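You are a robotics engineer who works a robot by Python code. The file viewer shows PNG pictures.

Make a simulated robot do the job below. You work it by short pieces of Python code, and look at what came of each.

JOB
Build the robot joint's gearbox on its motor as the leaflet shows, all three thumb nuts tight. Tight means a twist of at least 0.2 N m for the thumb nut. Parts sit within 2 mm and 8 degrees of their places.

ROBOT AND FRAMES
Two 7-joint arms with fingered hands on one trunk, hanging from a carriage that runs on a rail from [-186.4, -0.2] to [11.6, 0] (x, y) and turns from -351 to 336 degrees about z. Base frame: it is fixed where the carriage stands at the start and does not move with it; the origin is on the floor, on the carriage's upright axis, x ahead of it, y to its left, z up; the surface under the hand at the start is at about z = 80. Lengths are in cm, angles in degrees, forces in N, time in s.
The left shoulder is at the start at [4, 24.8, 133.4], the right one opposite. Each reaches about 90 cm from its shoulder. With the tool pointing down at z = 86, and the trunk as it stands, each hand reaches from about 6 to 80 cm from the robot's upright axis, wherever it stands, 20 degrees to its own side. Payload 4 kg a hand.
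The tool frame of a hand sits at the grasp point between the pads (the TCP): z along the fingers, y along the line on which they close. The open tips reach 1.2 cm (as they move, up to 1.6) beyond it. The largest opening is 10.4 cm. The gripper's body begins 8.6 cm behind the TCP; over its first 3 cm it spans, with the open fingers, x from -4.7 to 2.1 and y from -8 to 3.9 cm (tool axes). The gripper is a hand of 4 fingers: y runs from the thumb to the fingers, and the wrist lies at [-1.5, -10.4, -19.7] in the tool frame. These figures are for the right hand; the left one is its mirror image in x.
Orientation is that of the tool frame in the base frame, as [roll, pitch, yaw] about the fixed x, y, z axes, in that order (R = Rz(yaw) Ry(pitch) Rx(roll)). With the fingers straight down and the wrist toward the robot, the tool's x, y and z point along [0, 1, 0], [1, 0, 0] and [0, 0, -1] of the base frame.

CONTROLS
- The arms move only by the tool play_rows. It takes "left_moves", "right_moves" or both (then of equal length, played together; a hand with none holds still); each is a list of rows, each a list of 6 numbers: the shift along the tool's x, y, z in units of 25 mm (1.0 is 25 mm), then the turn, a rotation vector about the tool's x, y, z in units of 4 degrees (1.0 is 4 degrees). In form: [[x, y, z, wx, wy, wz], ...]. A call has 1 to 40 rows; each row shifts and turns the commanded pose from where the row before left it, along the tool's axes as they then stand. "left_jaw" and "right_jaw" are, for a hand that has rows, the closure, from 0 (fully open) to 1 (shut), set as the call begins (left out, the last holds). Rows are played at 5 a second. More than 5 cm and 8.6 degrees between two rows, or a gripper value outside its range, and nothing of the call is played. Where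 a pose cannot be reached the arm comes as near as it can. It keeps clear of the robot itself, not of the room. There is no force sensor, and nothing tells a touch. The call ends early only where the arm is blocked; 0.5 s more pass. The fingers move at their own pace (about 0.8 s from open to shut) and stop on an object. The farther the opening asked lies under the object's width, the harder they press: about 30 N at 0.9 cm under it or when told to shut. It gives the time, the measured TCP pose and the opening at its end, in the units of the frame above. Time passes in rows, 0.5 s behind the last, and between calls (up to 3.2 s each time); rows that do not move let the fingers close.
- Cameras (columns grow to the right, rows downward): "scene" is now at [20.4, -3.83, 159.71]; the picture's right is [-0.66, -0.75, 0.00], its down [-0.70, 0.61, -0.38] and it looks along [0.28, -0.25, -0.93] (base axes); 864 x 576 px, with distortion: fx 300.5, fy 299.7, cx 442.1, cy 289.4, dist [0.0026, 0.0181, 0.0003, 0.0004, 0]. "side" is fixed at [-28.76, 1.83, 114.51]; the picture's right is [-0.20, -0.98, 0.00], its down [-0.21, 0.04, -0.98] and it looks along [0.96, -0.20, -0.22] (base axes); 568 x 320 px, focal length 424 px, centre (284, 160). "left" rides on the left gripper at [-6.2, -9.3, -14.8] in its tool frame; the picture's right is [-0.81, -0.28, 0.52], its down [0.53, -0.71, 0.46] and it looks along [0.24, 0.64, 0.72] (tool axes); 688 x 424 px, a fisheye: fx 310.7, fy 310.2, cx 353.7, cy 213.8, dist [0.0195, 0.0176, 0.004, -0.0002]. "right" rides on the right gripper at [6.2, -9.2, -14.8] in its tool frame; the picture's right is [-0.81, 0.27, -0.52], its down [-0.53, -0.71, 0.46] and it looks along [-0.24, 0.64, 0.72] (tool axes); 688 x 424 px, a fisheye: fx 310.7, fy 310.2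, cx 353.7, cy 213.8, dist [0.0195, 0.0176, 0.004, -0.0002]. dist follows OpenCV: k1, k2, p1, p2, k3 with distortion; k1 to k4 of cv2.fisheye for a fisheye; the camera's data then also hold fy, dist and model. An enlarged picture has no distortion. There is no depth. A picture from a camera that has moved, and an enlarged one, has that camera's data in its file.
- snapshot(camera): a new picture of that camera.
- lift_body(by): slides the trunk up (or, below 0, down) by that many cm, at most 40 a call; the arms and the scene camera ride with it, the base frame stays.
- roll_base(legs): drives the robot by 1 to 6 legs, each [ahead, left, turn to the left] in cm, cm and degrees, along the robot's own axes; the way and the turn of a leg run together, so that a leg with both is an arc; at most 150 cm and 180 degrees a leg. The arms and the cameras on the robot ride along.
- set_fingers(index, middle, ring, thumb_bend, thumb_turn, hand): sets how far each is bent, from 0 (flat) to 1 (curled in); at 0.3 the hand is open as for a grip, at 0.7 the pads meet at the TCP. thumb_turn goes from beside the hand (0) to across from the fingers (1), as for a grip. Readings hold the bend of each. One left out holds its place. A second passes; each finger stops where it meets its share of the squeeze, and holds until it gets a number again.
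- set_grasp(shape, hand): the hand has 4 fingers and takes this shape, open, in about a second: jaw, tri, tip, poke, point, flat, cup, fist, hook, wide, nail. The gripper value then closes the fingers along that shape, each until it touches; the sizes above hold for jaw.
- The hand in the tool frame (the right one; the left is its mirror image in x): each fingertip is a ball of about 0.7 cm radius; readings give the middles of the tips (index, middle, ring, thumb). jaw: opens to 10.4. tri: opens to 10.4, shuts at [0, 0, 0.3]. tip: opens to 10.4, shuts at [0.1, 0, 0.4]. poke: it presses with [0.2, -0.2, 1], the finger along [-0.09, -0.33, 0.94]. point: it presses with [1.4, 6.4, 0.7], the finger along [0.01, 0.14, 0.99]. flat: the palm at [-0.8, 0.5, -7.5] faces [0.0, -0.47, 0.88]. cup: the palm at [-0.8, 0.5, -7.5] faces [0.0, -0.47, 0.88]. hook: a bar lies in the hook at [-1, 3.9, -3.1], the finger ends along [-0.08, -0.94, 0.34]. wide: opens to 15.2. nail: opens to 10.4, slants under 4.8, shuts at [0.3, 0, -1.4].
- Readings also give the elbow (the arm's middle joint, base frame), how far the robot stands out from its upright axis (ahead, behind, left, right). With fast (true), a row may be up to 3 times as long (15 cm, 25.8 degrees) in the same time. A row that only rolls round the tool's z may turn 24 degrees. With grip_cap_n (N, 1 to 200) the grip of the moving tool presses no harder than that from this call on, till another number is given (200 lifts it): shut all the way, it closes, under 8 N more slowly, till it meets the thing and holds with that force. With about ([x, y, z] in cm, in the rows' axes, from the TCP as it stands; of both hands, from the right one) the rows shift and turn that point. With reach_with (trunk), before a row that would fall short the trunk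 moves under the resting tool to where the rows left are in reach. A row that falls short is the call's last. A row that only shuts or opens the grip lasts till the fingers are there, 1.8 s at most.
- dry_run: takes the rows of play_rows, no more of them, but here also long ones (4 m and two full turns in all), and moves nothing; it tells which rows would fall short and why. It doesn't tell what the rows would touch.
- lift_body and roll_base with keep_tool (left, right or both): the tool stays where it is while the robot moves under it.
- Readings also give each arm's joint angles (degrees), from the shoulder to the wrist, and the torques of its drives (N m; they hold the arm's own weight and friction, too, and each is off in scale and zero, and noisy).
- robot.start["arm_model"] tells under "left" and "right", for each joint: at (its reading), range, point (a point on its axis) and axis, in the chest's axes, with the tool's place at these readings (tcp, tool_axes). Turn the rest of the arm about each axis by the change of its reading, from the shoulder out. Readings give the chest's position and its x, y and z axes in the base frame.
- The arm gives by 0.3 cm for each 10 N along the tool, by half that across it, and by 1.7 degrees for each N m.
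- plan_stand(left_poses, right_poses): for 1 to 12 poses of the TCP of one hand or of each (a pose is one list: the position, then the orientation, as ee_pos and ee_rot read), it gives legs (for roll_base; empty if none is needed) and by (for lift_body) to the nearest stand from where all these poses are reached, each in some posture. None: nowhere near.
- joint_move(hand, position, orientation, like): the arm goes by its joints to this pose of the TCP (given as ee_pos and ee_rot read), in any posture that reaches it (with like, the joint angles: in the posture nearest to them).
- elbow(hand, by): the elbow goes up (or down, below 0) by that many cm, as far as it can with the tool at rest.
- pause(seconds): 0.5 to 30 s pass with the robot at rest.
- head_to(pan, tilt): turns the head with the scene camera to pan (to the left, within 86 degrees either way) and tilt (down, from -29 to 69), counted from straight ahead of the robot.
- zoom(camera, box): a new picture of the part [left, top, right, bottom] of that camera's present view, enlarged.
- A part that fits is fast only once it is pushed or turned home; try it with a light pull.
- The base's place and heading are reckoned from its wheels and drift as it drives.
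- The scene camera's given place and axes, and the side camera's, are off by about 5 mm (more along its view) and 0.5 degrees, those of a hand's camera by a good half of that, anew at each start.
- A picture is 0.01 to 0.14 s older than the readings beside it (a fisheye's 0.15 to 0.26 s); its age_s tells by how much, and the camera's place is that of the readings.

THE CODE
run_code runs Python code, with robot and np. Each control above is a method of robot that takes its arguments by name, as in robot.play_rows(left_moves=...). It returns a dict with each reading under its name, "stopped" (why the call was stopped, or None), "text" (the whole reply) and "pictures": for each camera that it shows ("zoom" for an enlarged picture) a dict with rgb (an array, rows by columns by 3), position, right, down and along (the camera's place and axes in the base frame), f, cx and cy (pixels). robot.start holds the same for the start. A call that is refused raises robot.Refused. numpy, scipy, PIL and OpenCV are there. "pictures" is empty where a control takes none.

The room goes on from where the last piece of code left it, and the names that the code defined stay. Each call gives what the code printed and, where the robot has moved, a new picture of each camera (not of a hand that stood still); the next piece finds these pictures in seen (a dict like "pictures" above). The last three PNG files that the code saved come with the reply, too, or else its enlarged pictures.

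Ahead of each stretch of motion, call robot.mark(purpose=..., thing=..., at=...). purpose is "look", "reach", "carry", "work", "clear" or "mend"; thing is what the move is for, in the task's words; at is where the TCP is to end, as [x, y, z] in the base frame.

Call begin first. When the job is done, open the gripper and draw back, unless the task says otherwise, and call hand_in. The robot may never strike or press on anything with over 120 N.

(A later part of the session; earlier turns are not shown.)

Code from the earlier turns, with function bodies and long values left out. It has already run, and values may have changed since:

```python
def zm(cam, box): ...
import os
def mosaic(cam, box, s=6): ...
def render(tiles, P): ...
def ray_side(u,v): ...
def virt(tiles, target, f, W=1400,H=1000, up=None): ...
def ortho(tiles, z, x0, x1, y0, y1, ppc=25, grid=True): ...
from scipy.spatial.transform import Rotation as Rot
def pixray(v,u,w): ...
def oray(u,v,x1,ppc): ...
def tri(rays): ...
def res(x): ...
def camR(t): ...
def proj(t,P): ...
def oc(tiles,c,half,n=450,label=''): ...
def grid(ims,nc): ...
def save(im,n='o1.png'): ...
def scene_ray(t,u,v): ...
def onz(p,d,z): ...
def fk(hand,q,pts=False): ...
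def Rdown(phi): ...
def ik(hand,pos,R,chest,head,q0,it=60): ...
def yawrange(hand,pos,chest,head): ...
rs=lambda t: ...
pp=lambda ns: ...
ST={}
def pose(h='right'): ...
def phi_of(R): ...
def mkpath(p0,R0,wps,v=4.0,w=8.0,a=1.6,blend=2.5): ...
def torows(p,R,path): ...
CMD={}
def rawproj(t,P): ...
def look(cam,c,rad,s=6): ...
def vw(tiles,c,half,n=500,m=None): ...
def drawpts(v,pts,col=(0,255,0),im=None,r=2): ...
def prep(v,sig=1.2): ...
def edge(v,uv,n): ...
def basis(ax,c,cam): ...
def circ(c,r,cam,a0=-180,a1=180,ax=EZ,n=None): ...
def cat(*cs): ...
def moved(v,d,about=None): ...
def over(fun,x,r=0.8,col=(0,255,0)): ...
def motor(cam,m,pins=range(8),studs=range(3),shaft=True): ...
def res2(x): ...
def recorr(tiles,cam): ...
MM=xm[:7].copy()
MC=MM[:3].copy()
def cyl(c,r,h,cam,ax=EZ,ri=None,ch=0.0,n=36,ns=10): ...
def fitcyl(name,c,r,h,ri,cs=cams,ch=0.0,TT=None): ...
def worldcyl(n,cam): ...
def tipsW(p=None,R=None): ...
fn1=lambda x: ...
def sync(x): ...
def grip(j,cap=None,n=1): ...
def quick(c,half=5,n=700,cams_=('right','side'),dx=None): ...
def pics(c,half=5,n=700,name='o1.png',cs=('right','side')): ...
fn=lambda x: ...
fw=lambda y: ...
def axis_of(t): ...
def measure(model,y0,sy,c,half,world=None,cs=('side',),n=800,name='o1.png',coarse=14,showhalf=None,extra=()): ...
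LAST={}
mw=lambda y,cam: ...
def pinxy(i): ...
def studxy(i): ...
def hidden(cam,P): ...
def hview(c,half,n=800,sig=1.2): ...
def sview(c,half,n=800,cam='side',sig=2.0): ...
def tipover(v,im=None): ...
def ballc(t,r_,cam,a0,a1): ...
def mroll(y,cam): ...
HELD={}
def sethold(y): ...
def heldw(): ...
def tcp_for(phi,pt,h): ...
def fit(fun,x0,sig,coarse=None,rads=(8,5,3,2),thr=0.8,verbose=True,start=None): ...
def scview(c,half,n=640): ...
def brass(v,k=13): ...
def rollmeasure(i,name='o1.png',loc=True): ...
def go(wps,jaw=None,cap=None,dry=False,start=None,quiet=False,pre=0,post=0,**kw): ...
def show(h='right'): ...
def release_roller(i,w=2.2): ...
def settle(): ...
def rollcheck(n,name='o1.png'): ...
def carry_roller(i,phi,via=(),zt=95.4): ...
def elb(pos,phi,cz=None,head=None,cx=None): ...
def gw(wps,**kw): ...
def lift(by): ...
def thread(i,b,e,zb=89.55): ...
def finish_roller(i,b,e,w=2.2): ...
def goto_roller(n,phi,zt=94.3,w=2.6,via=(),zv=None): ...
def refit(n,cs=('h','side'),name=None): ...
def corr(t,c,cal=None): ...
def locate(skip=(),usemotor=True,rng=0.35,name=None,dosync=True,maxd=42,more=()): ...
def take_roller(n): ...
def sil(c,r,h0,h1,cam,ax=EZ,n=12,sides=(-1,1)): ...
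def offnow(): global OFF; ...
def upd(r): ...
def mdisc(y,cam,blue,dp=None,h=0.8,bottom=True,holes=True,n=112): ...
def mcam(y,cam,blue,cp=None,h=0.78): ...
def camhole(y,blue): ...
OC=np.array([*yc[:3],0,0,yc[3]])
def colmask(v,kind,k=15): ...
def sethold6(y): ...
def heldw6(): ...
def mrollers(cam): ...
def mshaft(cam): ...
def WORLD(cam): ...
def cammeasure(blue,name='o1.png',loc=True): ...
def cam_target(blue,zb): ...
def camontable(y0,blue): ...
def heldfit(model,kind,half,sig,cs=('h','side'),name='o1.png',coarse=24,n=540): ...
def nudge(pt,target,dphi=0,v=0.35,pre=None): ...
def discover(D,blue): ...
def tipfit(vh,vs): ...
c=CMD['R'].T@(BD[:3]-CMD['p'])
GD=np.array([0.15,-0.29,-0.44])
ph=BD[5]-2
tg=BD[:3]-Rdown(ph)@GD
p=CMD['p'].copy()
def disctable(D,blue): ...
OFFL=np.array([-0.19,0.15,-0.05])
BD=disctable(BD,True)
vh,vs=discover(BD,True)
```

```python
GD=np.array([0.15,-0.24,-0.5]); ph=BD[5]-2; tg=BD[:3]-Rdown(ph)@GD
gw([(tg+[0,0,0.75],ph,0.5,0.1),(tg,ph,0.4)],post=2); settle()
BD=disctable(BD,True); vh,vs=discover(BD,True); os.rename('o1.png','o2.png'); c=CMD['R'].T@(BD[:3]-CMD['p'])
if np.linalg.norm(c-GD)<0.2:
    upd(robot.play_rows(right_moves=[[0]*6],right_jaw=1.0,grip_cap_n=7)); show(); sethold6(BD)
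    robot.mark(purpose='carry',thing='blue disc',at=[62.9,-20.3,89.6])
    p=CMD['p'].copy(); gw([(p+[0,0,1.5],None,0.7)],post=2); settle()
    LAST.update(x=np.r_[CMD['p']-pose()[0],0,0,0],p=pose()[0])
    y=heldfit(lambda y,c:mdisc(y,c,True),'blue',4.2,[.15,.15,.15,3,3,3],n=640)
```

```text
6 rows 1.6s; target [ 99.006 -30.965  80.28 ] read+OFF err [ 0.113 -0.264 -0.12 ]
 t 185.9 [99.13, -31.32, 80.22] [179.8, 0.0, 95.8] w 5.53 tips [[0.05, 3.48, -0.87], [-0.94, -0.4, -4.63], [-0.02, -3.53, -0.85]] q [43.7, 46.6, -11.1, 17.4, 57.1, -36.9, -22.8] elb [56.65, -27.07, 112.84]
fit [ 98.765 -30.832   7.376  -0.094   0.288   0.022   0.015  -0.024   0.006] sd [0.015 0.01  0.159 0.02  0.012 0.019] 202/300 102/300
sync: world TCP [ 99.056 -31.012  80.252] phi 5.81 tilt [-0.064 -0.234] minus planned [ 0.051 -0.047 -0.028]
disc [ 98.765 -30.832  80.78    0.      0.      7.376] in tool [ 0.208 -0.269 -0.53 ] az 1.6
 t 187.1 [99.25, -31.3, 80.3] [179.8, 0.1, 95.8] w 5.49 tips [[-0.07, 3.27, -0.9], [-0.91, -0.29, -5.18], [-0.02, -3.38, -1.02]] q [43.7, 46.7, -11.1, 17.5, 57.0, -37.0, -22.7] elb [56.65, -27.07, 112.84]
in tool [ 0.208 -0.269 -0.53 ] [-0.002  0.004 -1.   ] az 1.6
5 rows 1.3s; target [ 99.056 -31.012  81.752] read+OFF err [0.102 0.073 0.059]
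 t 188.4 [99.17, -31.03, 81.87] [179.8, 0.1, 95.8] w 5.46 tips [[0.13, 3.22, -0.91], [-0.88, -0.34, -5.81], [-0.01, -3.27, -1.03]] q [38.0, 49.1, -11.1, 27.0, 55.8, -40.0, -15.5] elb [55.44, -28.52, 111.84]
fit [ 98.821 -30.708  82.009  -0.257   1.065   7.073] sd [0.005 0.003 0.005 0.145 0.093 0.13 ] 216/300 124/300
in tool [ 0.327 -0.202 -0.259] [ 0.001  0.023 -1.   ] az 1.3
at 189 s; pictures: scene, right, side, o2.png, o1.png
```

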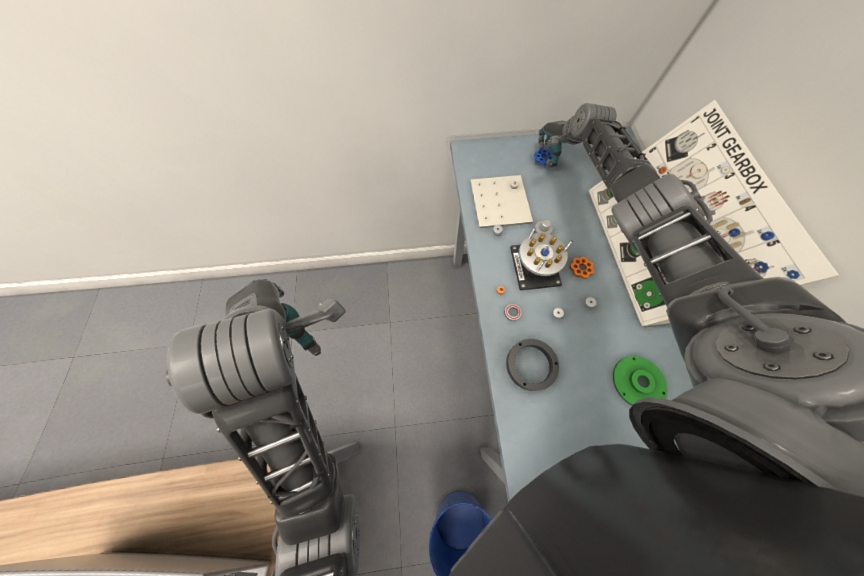

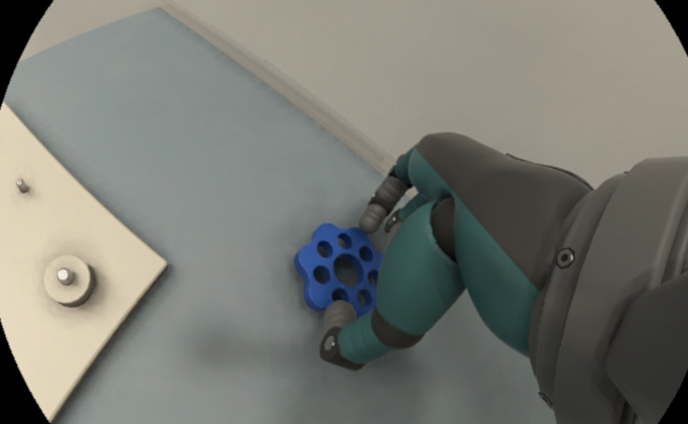

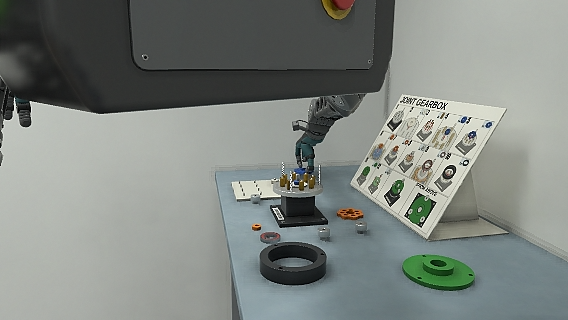

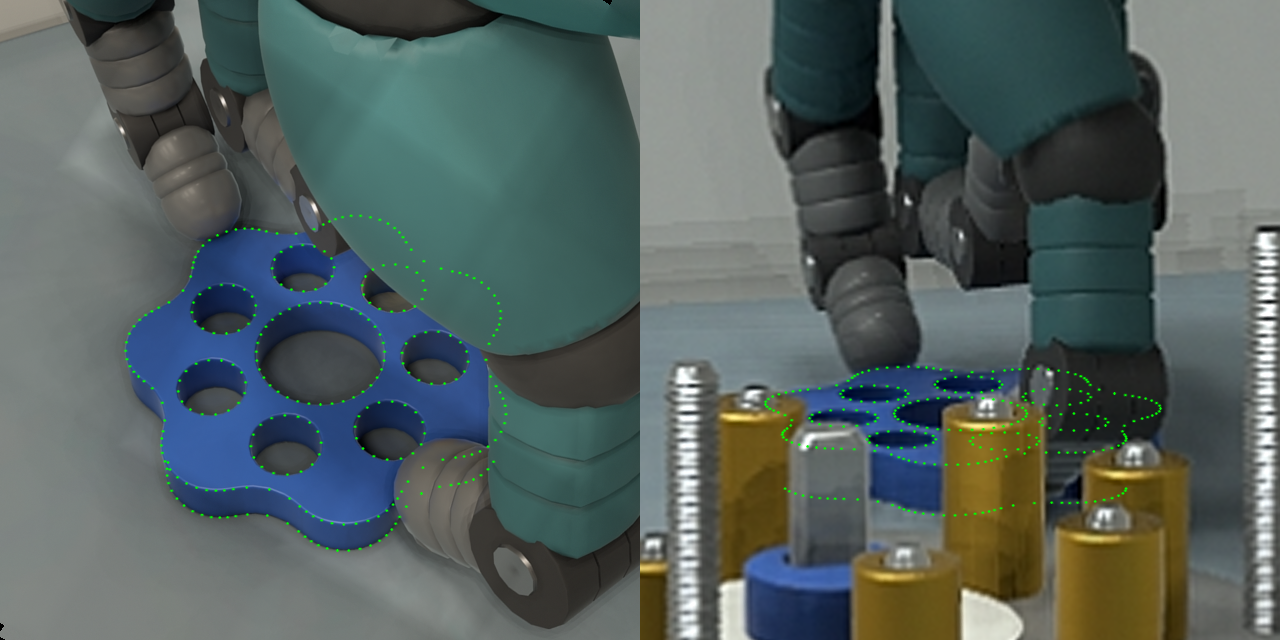

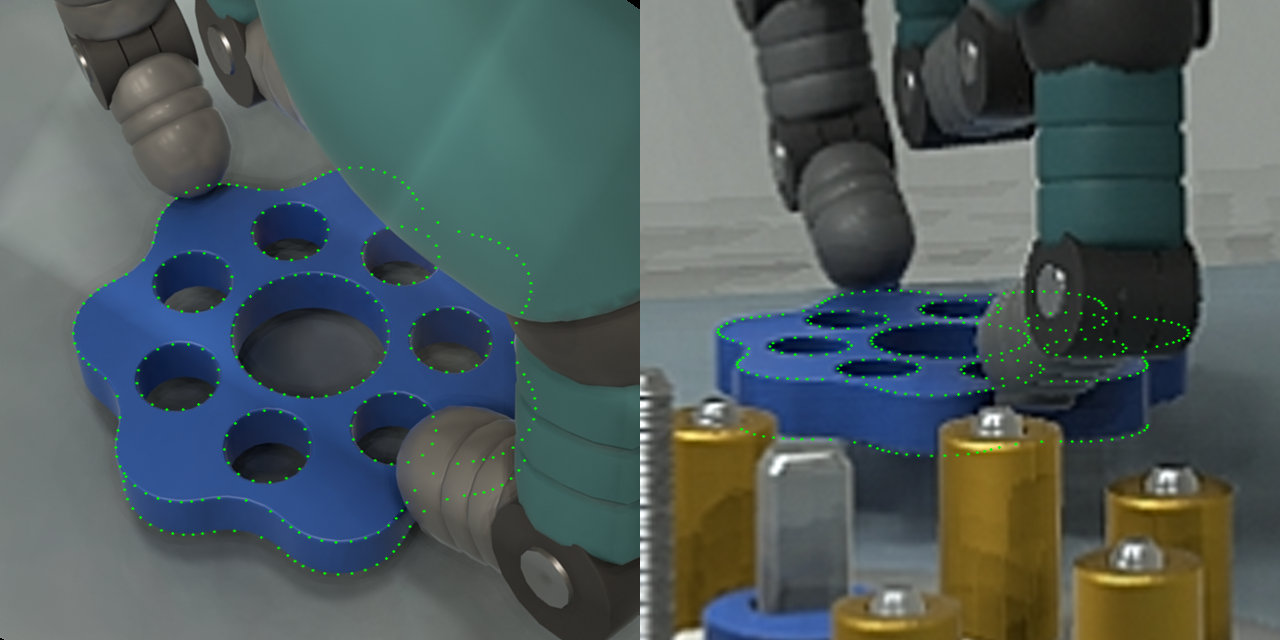

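```python
def handonly(model,kind,half,n=800):
    y0=heldw6(); LAST.update(x=np.r_[CMD['p']-pose()[0],np.degrees(Rot.from_matrix(CMD['R']@pose()[1].T).as_rotvec())],p=pose()[0])
    v=hview(y0[:3],half,n); v=colmask(v,kind) if kind else v; f=lambda y:[(v,model(y,v['position']))]
    y=fit(f,y0,[.3,.3,.3,3,3,3],coarse=15,rads=(6,5,4,3,2,2)); sethold6(y); return y,v
md=lambda y,c:mdisc(y,c,True)
y,v=handonly(md,'blue',4.2)
upd(robot.pause(seconds=1.0)); show()
y,v=handonly(md,'blue',4.2)
save(np.hstack([hview(y[:3]+CMD['R']@[0,3.2,0],1.4,500)['rgb'],sview(y[:3]+CMD['R']@[0,3.2,0],1.6,500)['rgb'],sview(y[:3]+CMD['R']@[0,-2.8,0],1.6,500)['rgb']]))
```

```text
fit [ 98.807 -30.715  82.026  -0.246   1.159   7.048] sd [0.016 0.007 0.024 0.212 0.204 0.125] 197/300
in tool [ 0.321 -0.217 -0.276] [ 0.001  0.025 -1.   ] az 1.2
 t 189.9 [99.17, -31.02, 81.87] [179.8, 0.1, 95.8] w 5.46 tips [[0.13, 3.22, -0.91], [-0.88, -0.34, -5.81], [-0.01, -3.27, -1.03]] q [38.1, 49.1, -11.1, 27.0, 55.8, -39.9, -15.5] elb [55.44, -28.52, 111.84]
fit [ 98.813 -30.713  82.02   -0.285   1.169   7.088] sd [0.016 0.007 0.025 0.213 0.208 0.125] 200/300
in tool [ 0.322 -0.211 -0.27 ] [ 0.001  0.025 -1.   ] az 1.3
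at 190 s; pictures: scene, side, o1.png
```

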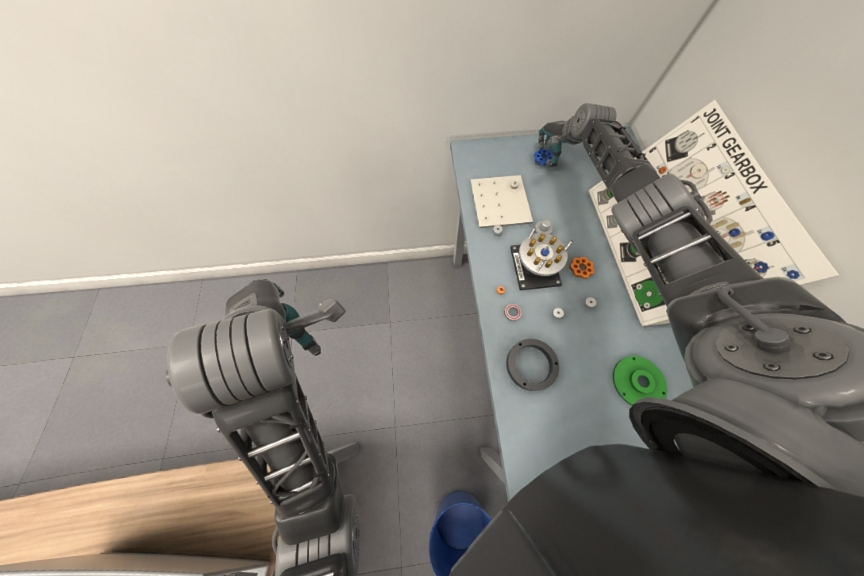

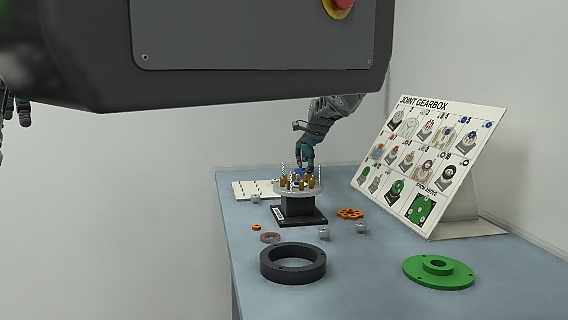

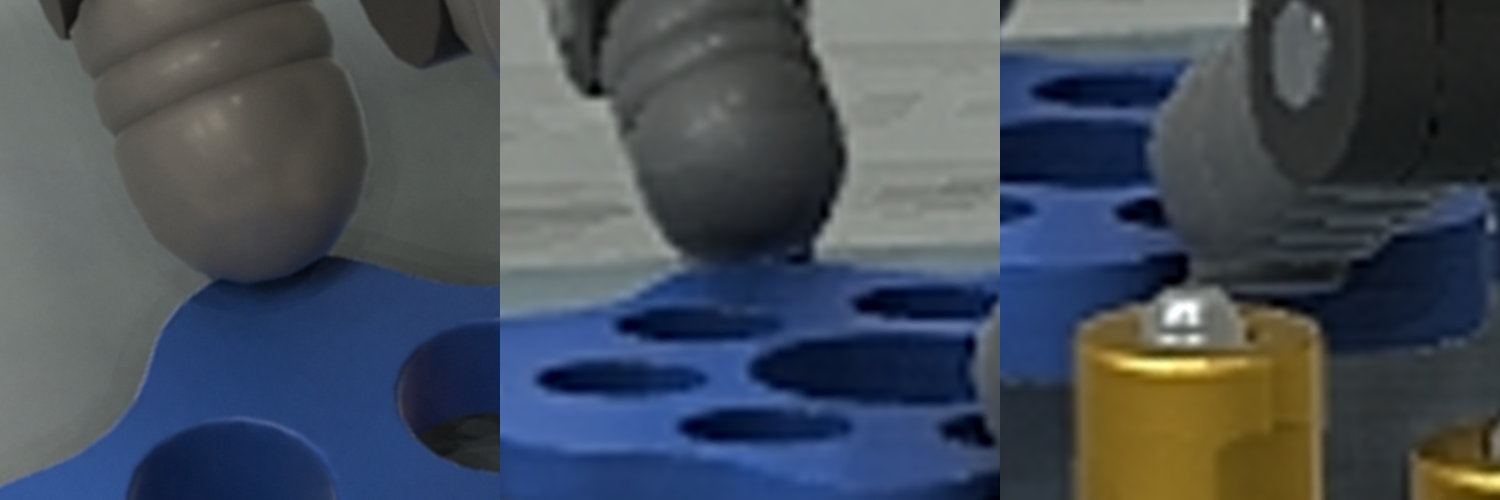

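```python
def disc_target(blue,zb,az):
    ph=az-HELD['az']; Rr=Rdown(ph); c=Rr@HELD['c']; ax=Rr@HELD['ax']
    return np.r_[MC[0]+(-0.25 if blue else 0.25),MC[1],zb+0.8]-c,ph
lift(11)
tg,ph=disc_target(True,90.45,0.1); p=CMD['p'].copy()
gw([([p[0]-8,p[1]+2.5,93.8],None,None,3),([tg[0],tg[1],93.7],ph,None,0.8),(tg,ph,0.9)],post=2,a=0.9,v=3.5,w=7); settle(); locate()
def discmeasure(blue,az,name='o1.png'):
    y=heldfit(lambda y,c:mdisc(y,c,blue),'blue' if blue else 'orange',4.2,[.15,.15,.1,2,2,3],cs=('h','side','scene'),n=600,name=None,coarse=18)
    ims=LAST['ims']; b=y[:3]-0.8*axis_of(y[3:5]); tgt=np.r_[MC[0]+(-0.25 if blue else 0.25),MC[1]]
    for v,im in zip(LAST['Vs'],ims): drawpts(v,cat(mrollers(v['position']),mshaft(v['position']))[0],(255,0,0),im,0.7)
    save(np.hstack(ims),name); print('bottom centre',b,'offset',b[:2]-tgt,'angle error %.2f'%(y[5]-az),'tilt',y[3:5]); return y,b
y,b=discmeasure(True,0.1)
```

```text
t 191.8 [99.15, -31.09, 92.62] [179.8, 0.1, 95.8] w 5.46 tips [[0.13, 3.22, -0.91], [-0.88, -0.34, -5.81], [-0.01, -3.27, -1.03]] q [37.8, 49.7, -13.0, 27.7, 57.3, -39.7, -14.7] elb [55.5, -28.94, 122.37]
 chest [11.35, -0.06, 137.9] read+OFF err [ 0.082  0.013 -0.191]
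20 rows 4.3s; target [ 62.906 -20.463  90.98 ] read+OFF err [ 0.042 -0.017 -0.021]
 t 196.1 [62.98, -20.57, 91.02] [-179.6, -0.3, 89.1] w 5.46 tips [[0.13, 3.22, -0.91], [-0.88, -0.34, -5.81], [-0.01, -3.27, -1.03]] q [-49.1, 40.2, 17.3, 125.8, 8.2, -56.5, 59.8] elb [27.94, -45.44, 119.86]
['motor', 'ocam', 'bearing', 'N1'] fit [-0.03   0.072 -0.011 -0.072 -0.045 -0.051] sd [0.006 0.005 0.011 0.04  0.03  0.02 ] 237/528 67/80 95/116 115/122
sync: world TCP [ 62.95  -20.508  90.989] phi -0.95 tilt [0.234 0.35 ] minus planned [ 0.045 -0.046  0.009]
fit [ 62.728 -20.165  91.28    0.884   1.622   0.305] sd [0.005 0.003 0.004 0.107 0.088 0.118] 192/300 141/300 129/300
in tool [ 0.341 -0.23  -0.288] [-0.011  0.022 -1.   ] az 1.3
bottom centre [ 62.705 -20.152  90.48 ] offset [ 0.003 -0.016] angle error 0.21 tilt [0.884 1.622]
at 197 s; pictures: scene, right, left, side, o1.png
```

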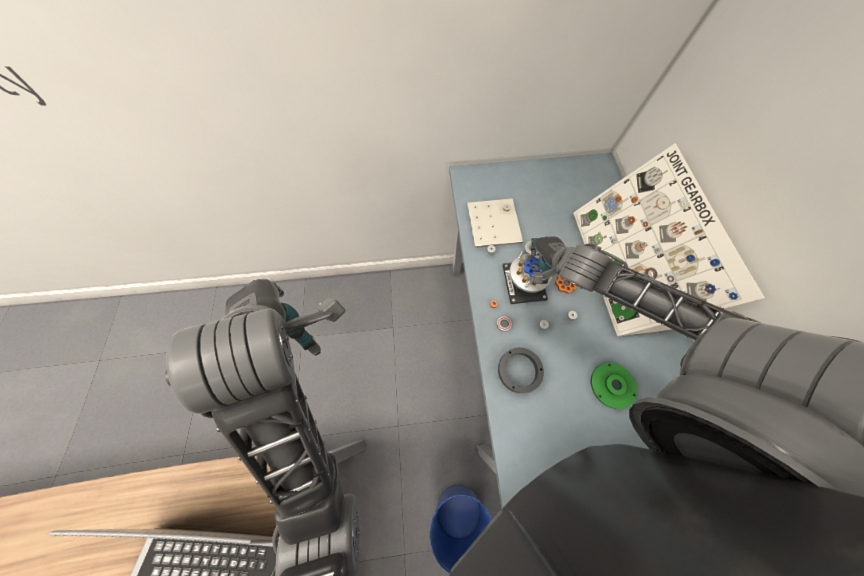

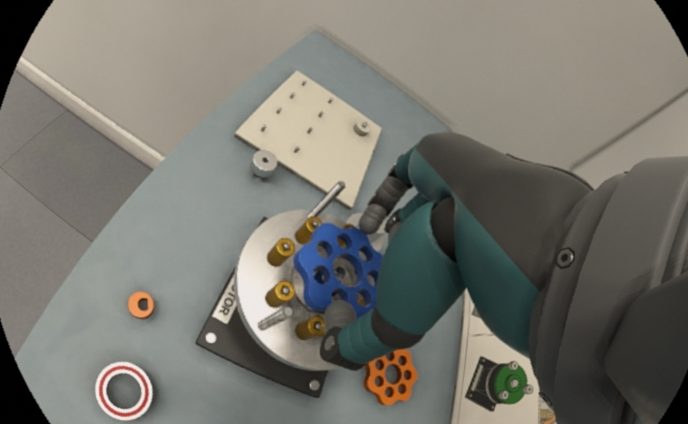

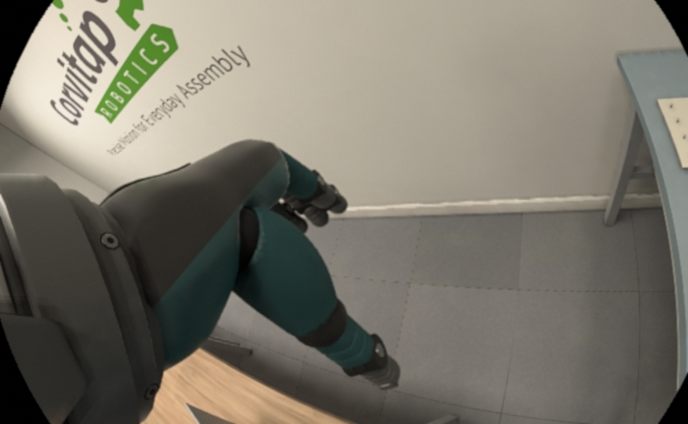

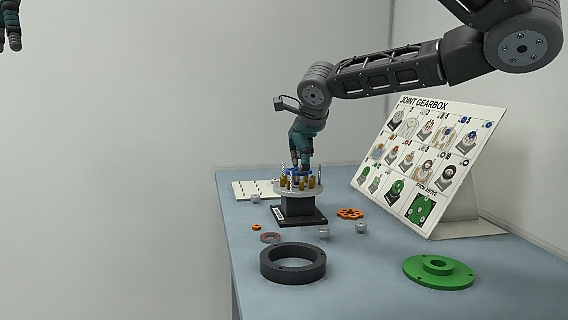

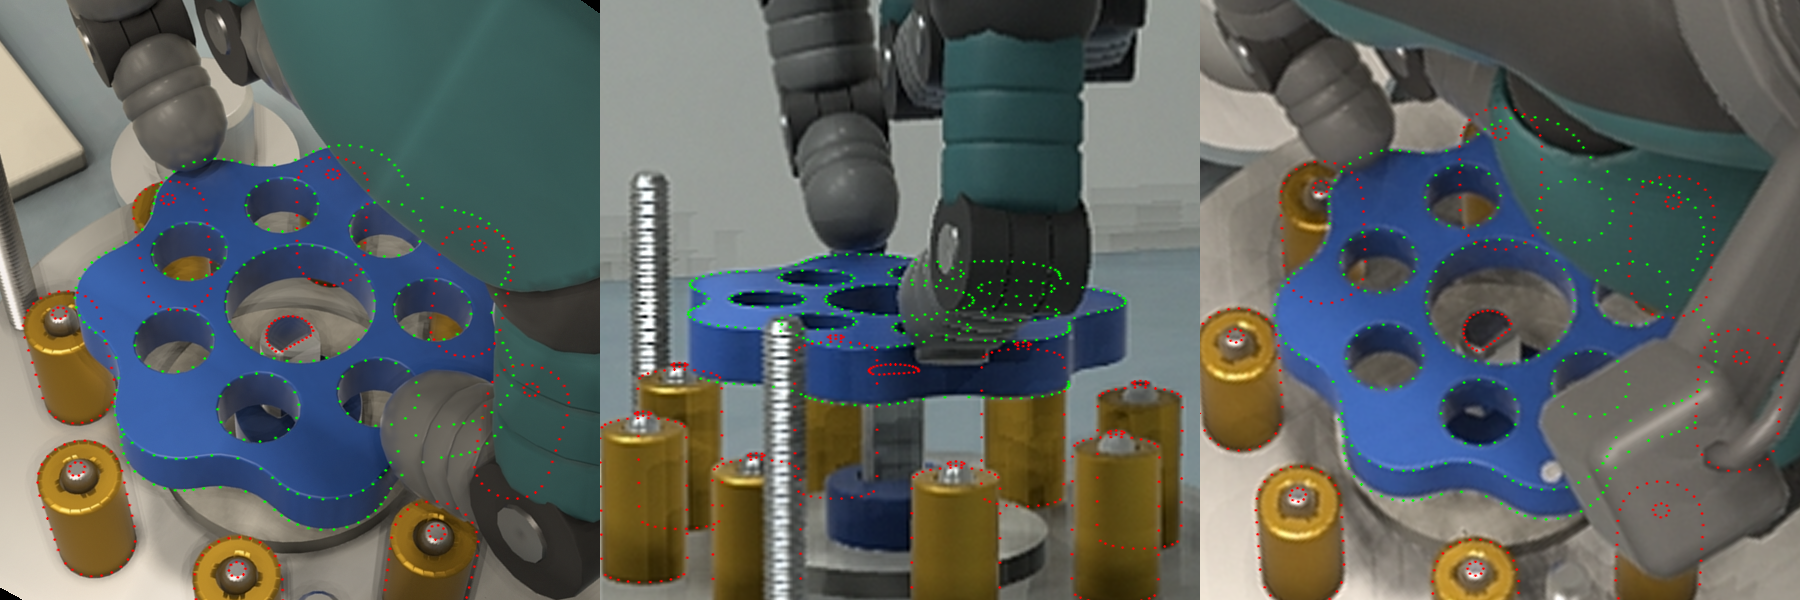

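```python
nudge(b,[MC[0]-0.25,MC[1],89.32],0,v=0.4); locate(); y,b=discmeasure(True,0.1); show()
```

```text
['motor', 'ocam', 'bearing', 'N1'] fit [-0.113  0.149 -0.061 -0.064 -0.05  -0.061] sd [0.006 0.004 0.01  0.039 0.029 0.02 ] 239/528 67/80 94/116 119/122
sync: world TCP [ 62.937 -20.491  90.049] phi -0.96 tilt [0.244 0.445] minus planned [-0.01   0.001  0.22 ]
fit [ 62.633 -20.139  90.34    0.094   0.72   -0.426] sd [0.005 0.003 0.004 0.107 0.091 0.117] 194/300 125/300 127/300
in tool [ 0.348 -0.313 -0.287] [ 0.003  0.005 -1.   ] az 0.5
bottom centre [ 62.623 -20.138  89.54 ] offset [-0.079 -0.001] angle error -0.53 tilt [0.094 0.72 ]
 t 198.2 [63.05, -20.64, 90.11] [-179.5, -0.3, 89.1] w 5.43 tips [[-0.04, 3.16, -0.92], [-0.9, -0.26, -5.95], [0.1, -3.28, -0.92]] q [-48.2, 39.7, 16.0, 124.3, 7.3, -55.6, 59.9] elb [27.91, -45.16, 119.35]
at 198 s; pictures: scene, right, side, o1.png
```

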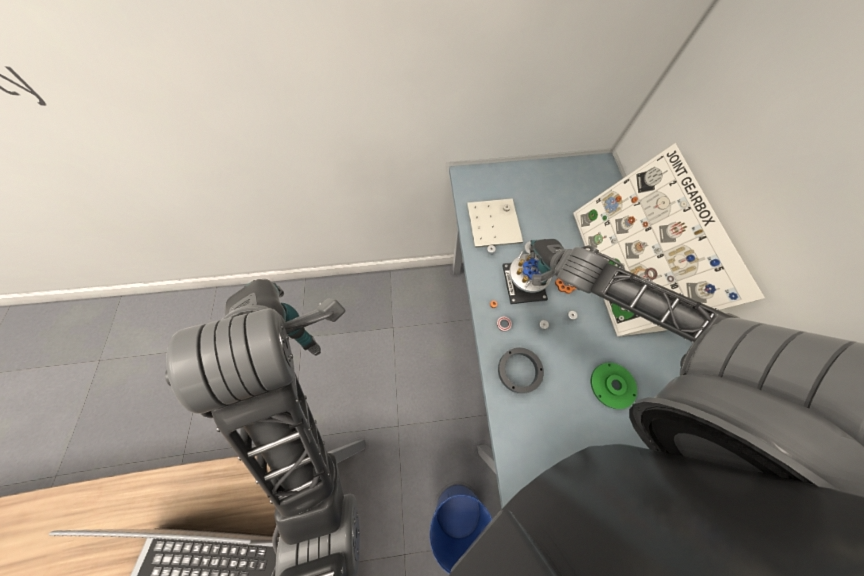

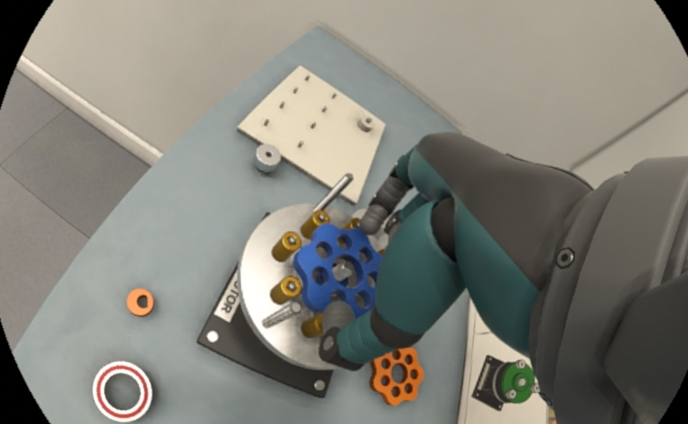

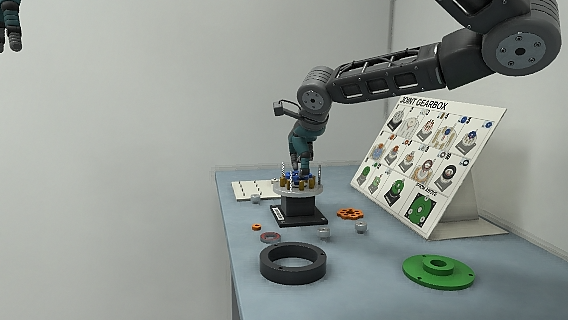

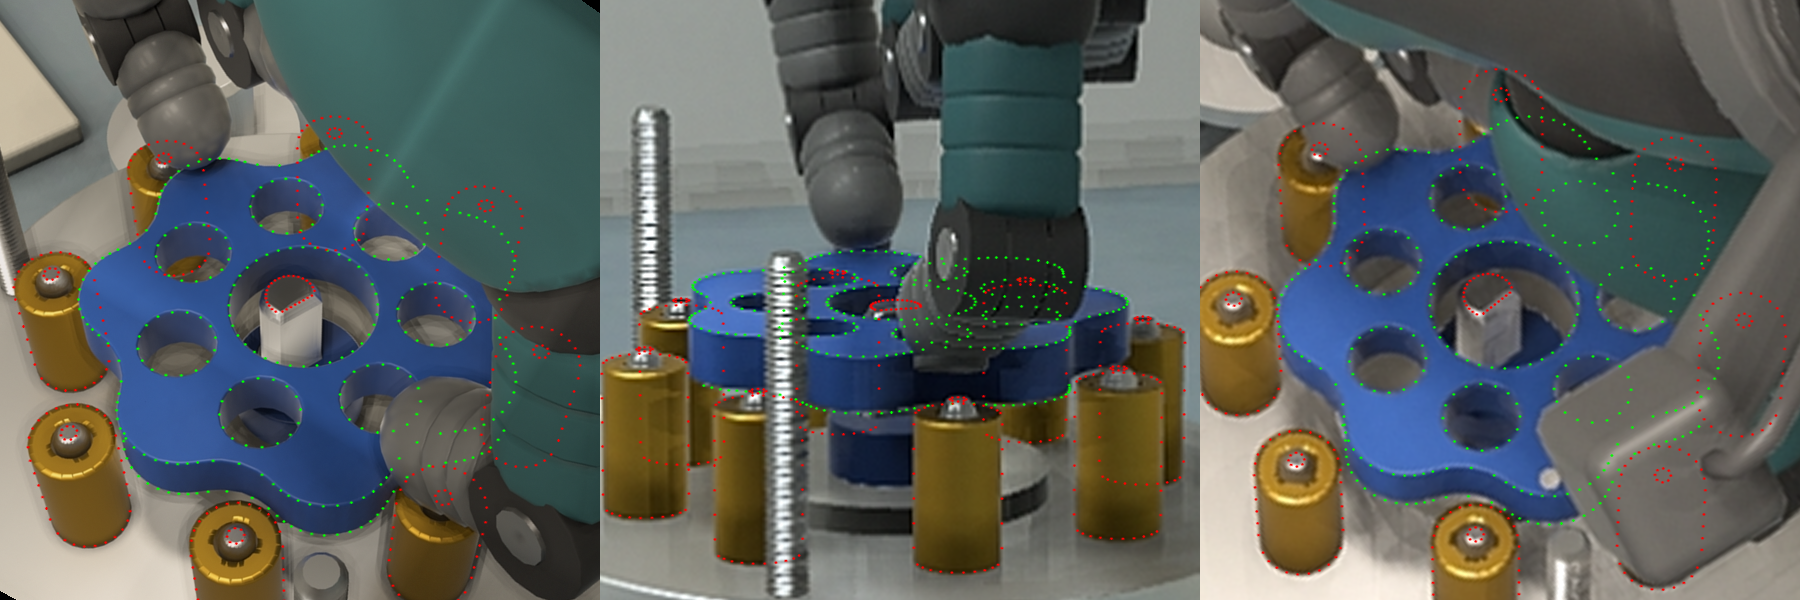

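```python
nudge(b,[MC[0]-0.26,MC[1],89.34],0.3,v=0.15,pre=0.0); locate(); y,b=discmeasure(True,0.1); show()
```

```text
['motor', 'ocam', 'bearing', 'N1'] fit [ 0.072  0.081 -0.056 -0.095 -0.046 -0.064] sd [0.005 0.004 0.01  0.038 0.028 0.019] 228/528 68/80 93/116 116/122
sync: world TCP [ 62.962 -20.509  89.694] phi -0.96 tilt [0.211 0.349] minus planned [-0.046 -0.021 -0.155]
fit [ 62.687 -20.163  89.997  -0.477   1.097   0.141] sd [0.005 0.003 0.004 0.112 0.096 0.121] 200/300 122/300 129/300
in tool [ 0.343 -0.282 -0.301] [ 0.012  0.013 -1.   ] az 1.1
bottom centre [ 62.672 -20.169  89.198] offset [-0.03  -0.033] angle error 0.04 tilt [-0.477  1.097]
 t 199.8 [62.89, -20.59, 89.75] [-179.6, -0.3, 89.1] w 5.43 tips [[-0.01, 3.19, -0.93], [-0.9, -0.26, -5.95], [0.03, -3.29, -0.97]] q [-47.9, 39.5, 15.5, 123.7, 6.9, -55.1, 59.9] elb [27.67, -44.7, 119.11]
at 200 s; pictures: scene, right, side, o1.png
```

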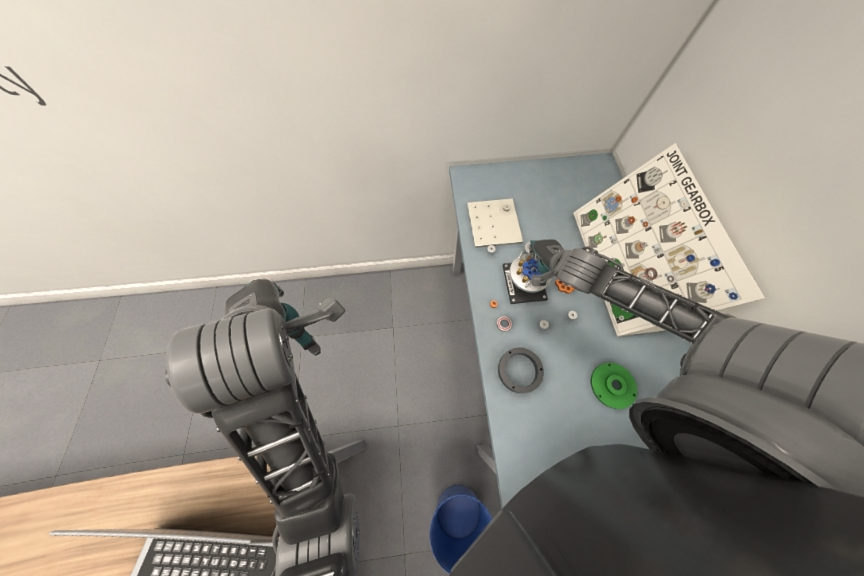

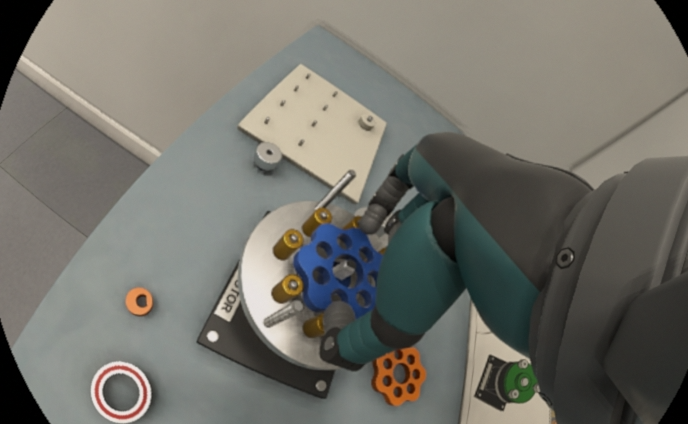

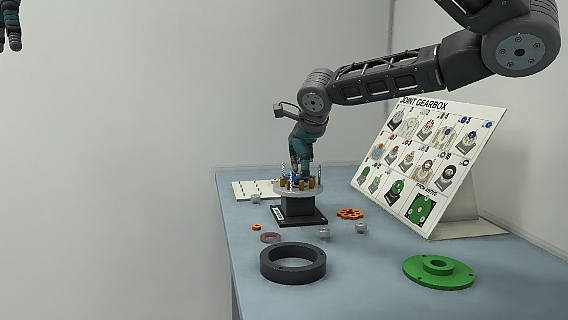

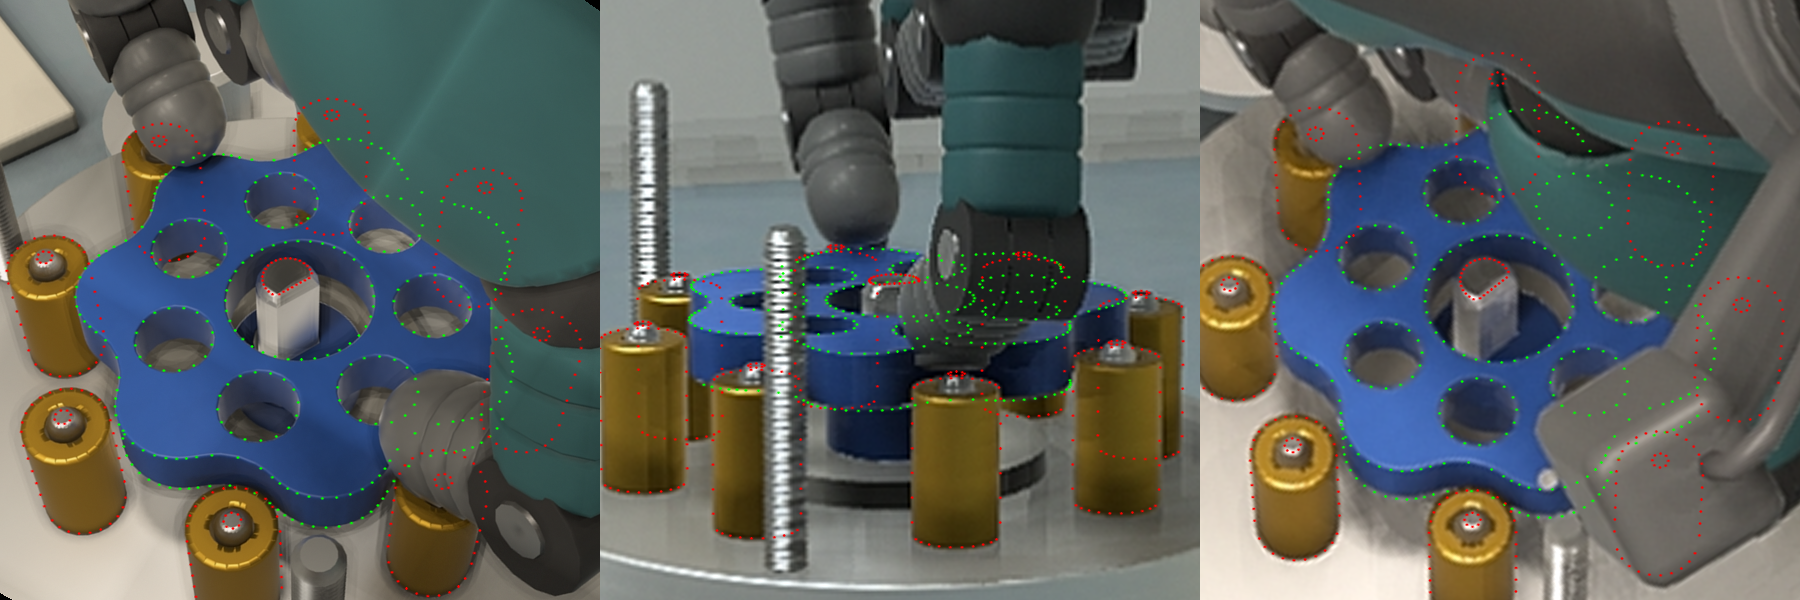

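```python
def release_rise(w,up=3.8,thing=''):
    p=CMD['p'].copy(); robot.mark(purpose='clear',thing=thing,at=list(map(float,p+[0,0,up])))
    zs=[0.02,0.12,0.3,0.7]; z=0.7
    while z<up-1e-6: z=min(up,z+min(1.4,max(0.3,(up-z)*0.65))); zs.append(z)
    rows=torows(p,CMD['R'],[(p+[0,0,z],CMD['R']) for z in zs]); upd(robot.play_rows(right_moves=rows,right_jaw=1-w/10.4)); CMD['p']=p+[0,0,up]
release_rise(6.1,3.8,'blue disc'); settle(); locate()
def seated(blue,z,az):
    D=np.array([MC[0]+(-0.25 if blue else 0.25),MC[1],z,0,0,az]); kind='blue' if blue else 'orange'
    Vs=[colmask(v,kind) for v in (hview(D[:3],4.6,640),sview(D[:3],4.6,640))]
    f=lambda y:[(v,mdisc(y,v['position'],blue,bottom=False)) for v in Vs]
    y=fit(f,D,[.15,.15,.3,3,3,3],coarse=18,rads=(6,5,4,3,2)); print('disc',y-D); save(np.hstack(over(f,y))); return y
BDs=seated(True,88.7,0.1)
```

```text
['motor', 'ocam', 'bearing', 'N1'] fit [-0.075  0.113 -0.041 -0.119 -0.058 -0.067] sd [0.007 0.007 0.01  0.041 0.032 0.021] 337/528 67/80 97/116 114/122
sync: world TCP [ 62.945 -20.487  93.479] phi -0.97 tilt [0.187 0.337] minus planned [-0.017  0.022 -0.015]
fit [ 62.69  -20.082  88.677  -0.037  -0.108   1.327] sd [0.006 0.004 0.005 0.126 0.106 0.142] 188/260 116/260
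disc [-0.012  0.054 -0.023 -0.037 -0.108  1.227]
at 203 s; pictures: scene, right, side, o1.png
```

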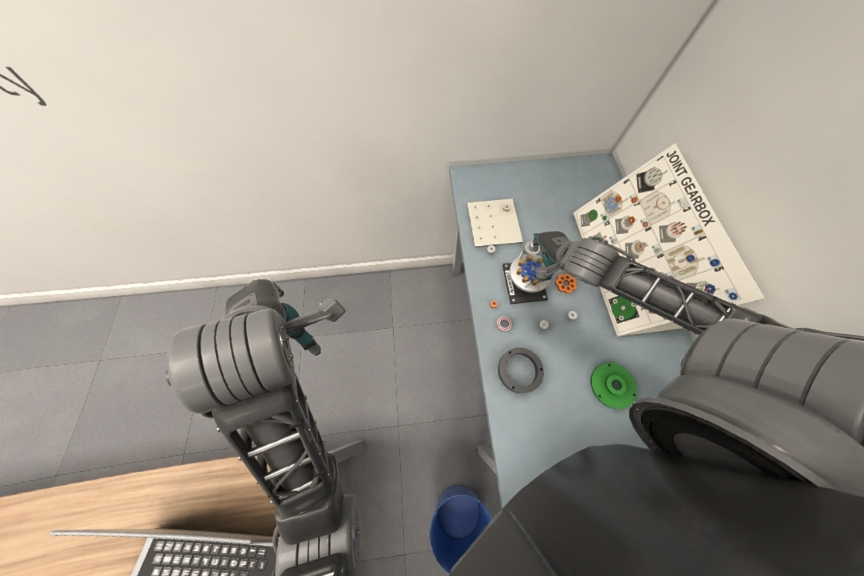

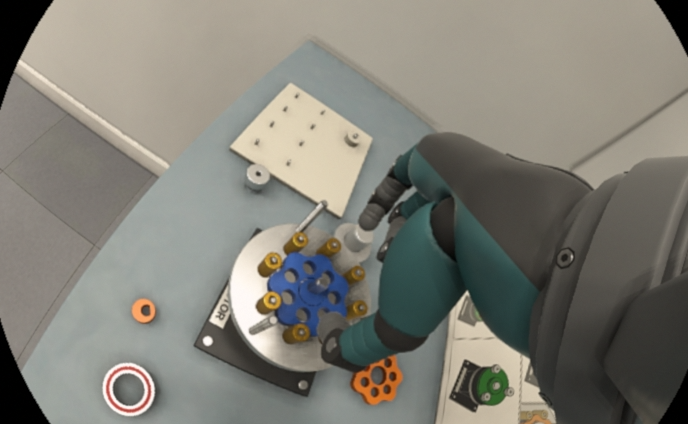

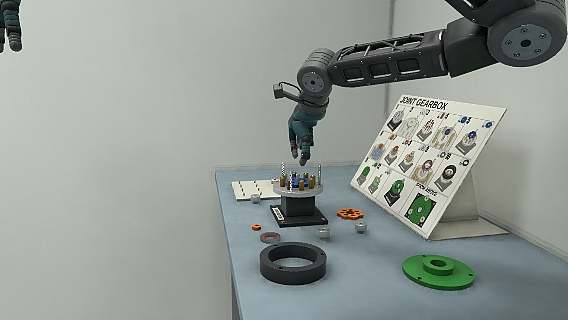

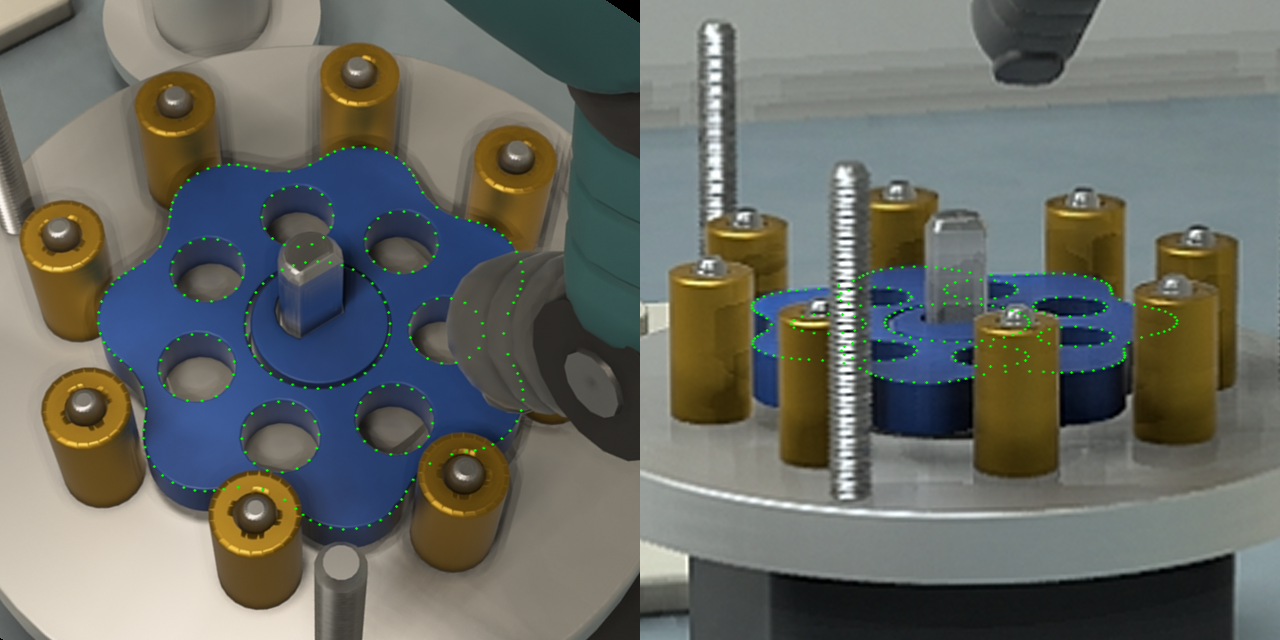

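```python
def WORLD(cam): return cat(motor(cam,MM,pins=[]),mrollers(cam))
def drytest(wps,**kw):
    path=mkpath(CMD['p'],CMD['R'],wps,v=8,w=16,a=8,**kw); rows=torows(CMD['p'],CMD['R'],path); d=robot.dry_run(right_moves=rows); print(len(rows),d['text'].split('right fingertips')[0][:400])
for ph in (50,60):
    GN=np.array([0.34,-0.1,-0.8]); tg=OC[:3]-Rdown(ph)@GN
    drytest([([tg[0],tg[1],93],ph),(tg,ph),([tg[0],tg[1],93.3],ph-30),([MC[0],MC[1],93.3],ph-125.6),([MC[0],MC[1],89.5],ph-125.6)],blend=0.5)
q=ST['right_joint angles']
for pos,ph in [(tg,50),([57,-10,93.3],20),([60,-15,93.3],-30),([63,-20,93.3],-60),([63,-20,93.3],-76),([63,-20,89.5],-76)]:
    q,e=ik('right',pos,Rdown(ph),np.array(ST['chest position']),34.9,q,200); P_=fk('right',q,True)[2]; print(q.round(),round(e,2),Rot.from_euler('z',34.9,degrees=True).apply(P_[3])+ST['chest position'])
```

```text
14 every row is in reach

15 every row is in reach

[-30.  57. -20. 108.  13. -24.  36.] 0 [ 38.482 -43.849 120.609]
[-45.  47.   3. 135.   4. -58.  55.] 0 [ 31.356 -45.379 120.41 ]
[-32.  25.   3. 131. -13. -89.  77.] 0 [ 26.107 -36.817 111.505]
[ -22.   18.   10.  123.  -18. -103.   87.] 0 [ 27.619 -31.477 108.359]
[ -15.   13.   11.  118.  -22. -112.   95.] 0 [ 28.995 -27.76  106.933]
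[ -16.   12.   10.  113.  -23. -107.   98.] 0 [ 28.302 -27.449 106.84 ]
at 203 s; pictures: scene, side
```

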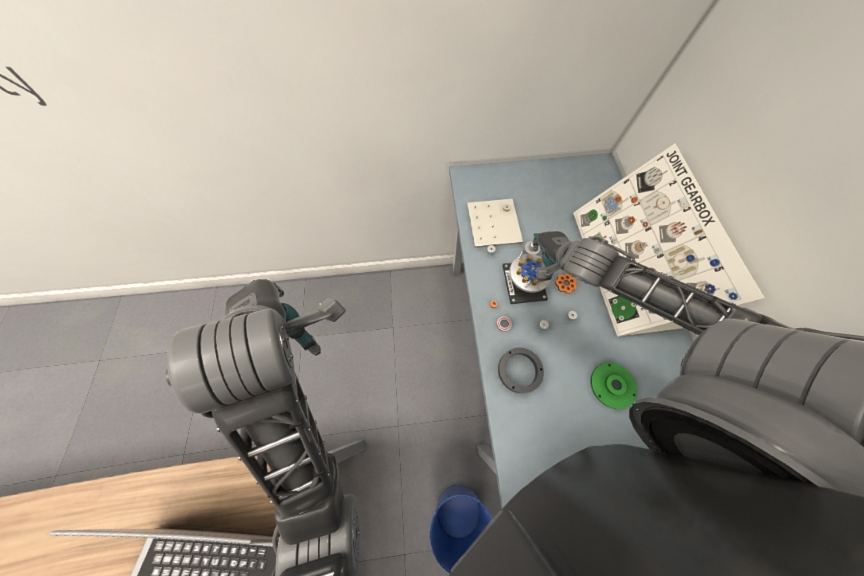

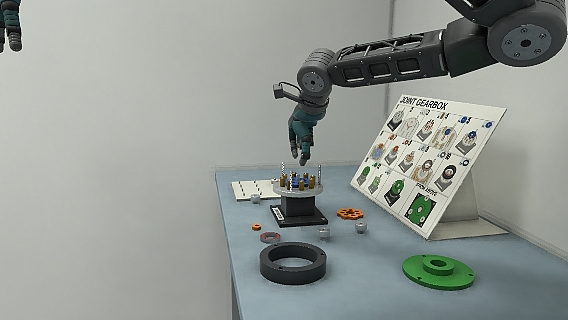

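```python
ph=53; GN=np.array([0.34,-0.12,-0.8]); tg=OC[:3]-Rdown(ph)@GN
robot.mark(purpose='reach',thing='orange cam',at=list(map(float,tg)))
gw([([tg[0],tg[1],93.6],ph-5,None,3),(tg+[0,0,4],ph,None,1),(tg+[0,0,1.3],ph,1.5)],jaw=1-3.0/10.4,post=2); settle(); locate(); OC=camontable(OC,False)
tg=OC[:3]-Rdown(ph)@GN
gw([(tg+[0,0,0.9],ph,0.8,0.2),(tg,ph,0.5)],post=2); settle(); locate(); OC=camontable(OC,False)
```

```text
15 rows 3.2s; target [57.221 -9.723 81.265] read+OFF err [ 0.273 -0.115  0.036]
 t 206.0 [57.38, -10.0, 81.36] [179.9, 0.3, 143.2] w 3.06 tips [[0.18, 2.2, -1.38], [-0.95, -0.48, -4.64], [0.15, -2.32, -1.48]] q [-33.3, 56.7, -14.9, 110.0, 21.4, -23.9, 24.2] elb [37.72, -44.39, 121.17]
['motor', 'ocam', 'bearing'] fit [-0.02   0.312  0.016 -0.041  0.067 -0.085] sd [0.006 0.004 0.008 0.044 0.075 0.04 ] 140/528 55/80 87/116
sync: world TCP [57.36  -9.678 81.356] phi 53.12 tilt [-0.141 -0.233] minus planned [0.139 0.045 0.091]
fit [ 56.888  -9.618 -56.492] sd [0.003 0.004 1.292] 57/138 85/138
in tool [ 0.417 -0.235  0.594]
5 rows 1.1s; target [57.232 -9.727 79.96 ] read+OFF err [ 0.103 -0.021  0.159]
 t 207.6 [57.22, -9.91, 80.18] [179.9, -0.3, 143.3] w 3.06 tips [[0.18, 2.2, -1.38], [-0.95, -0.48, -4.64], [0.15, -2.32, -1.48]] q [-31.3, 55.8, -17.2, 107.3, 22.1, -22.0, 23.1] elb [37.57, -43.85, 120.47]
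['motor', 'ocam', 'bearing'] fit [ 0.06   0.258 -0.134  0.097 -0.032 -0.181] sd [0.006 0.004 0.009 0.05  0.074 0.042] 107/528 49/80 83/116
sync: world TCP [57.29  -9.642 80.056] phi 53.12 tilt [0.357 0.148] minus planned [0.058 0.084 0.096]
fit [ 56.887  -9.618 -55.051] sd [0.004 0.003 0.987] 69/138 86/138
in tool [ 0.341 -0.22  -0.703]
at 208 s; pictures: scene, right, side, o1.png
```

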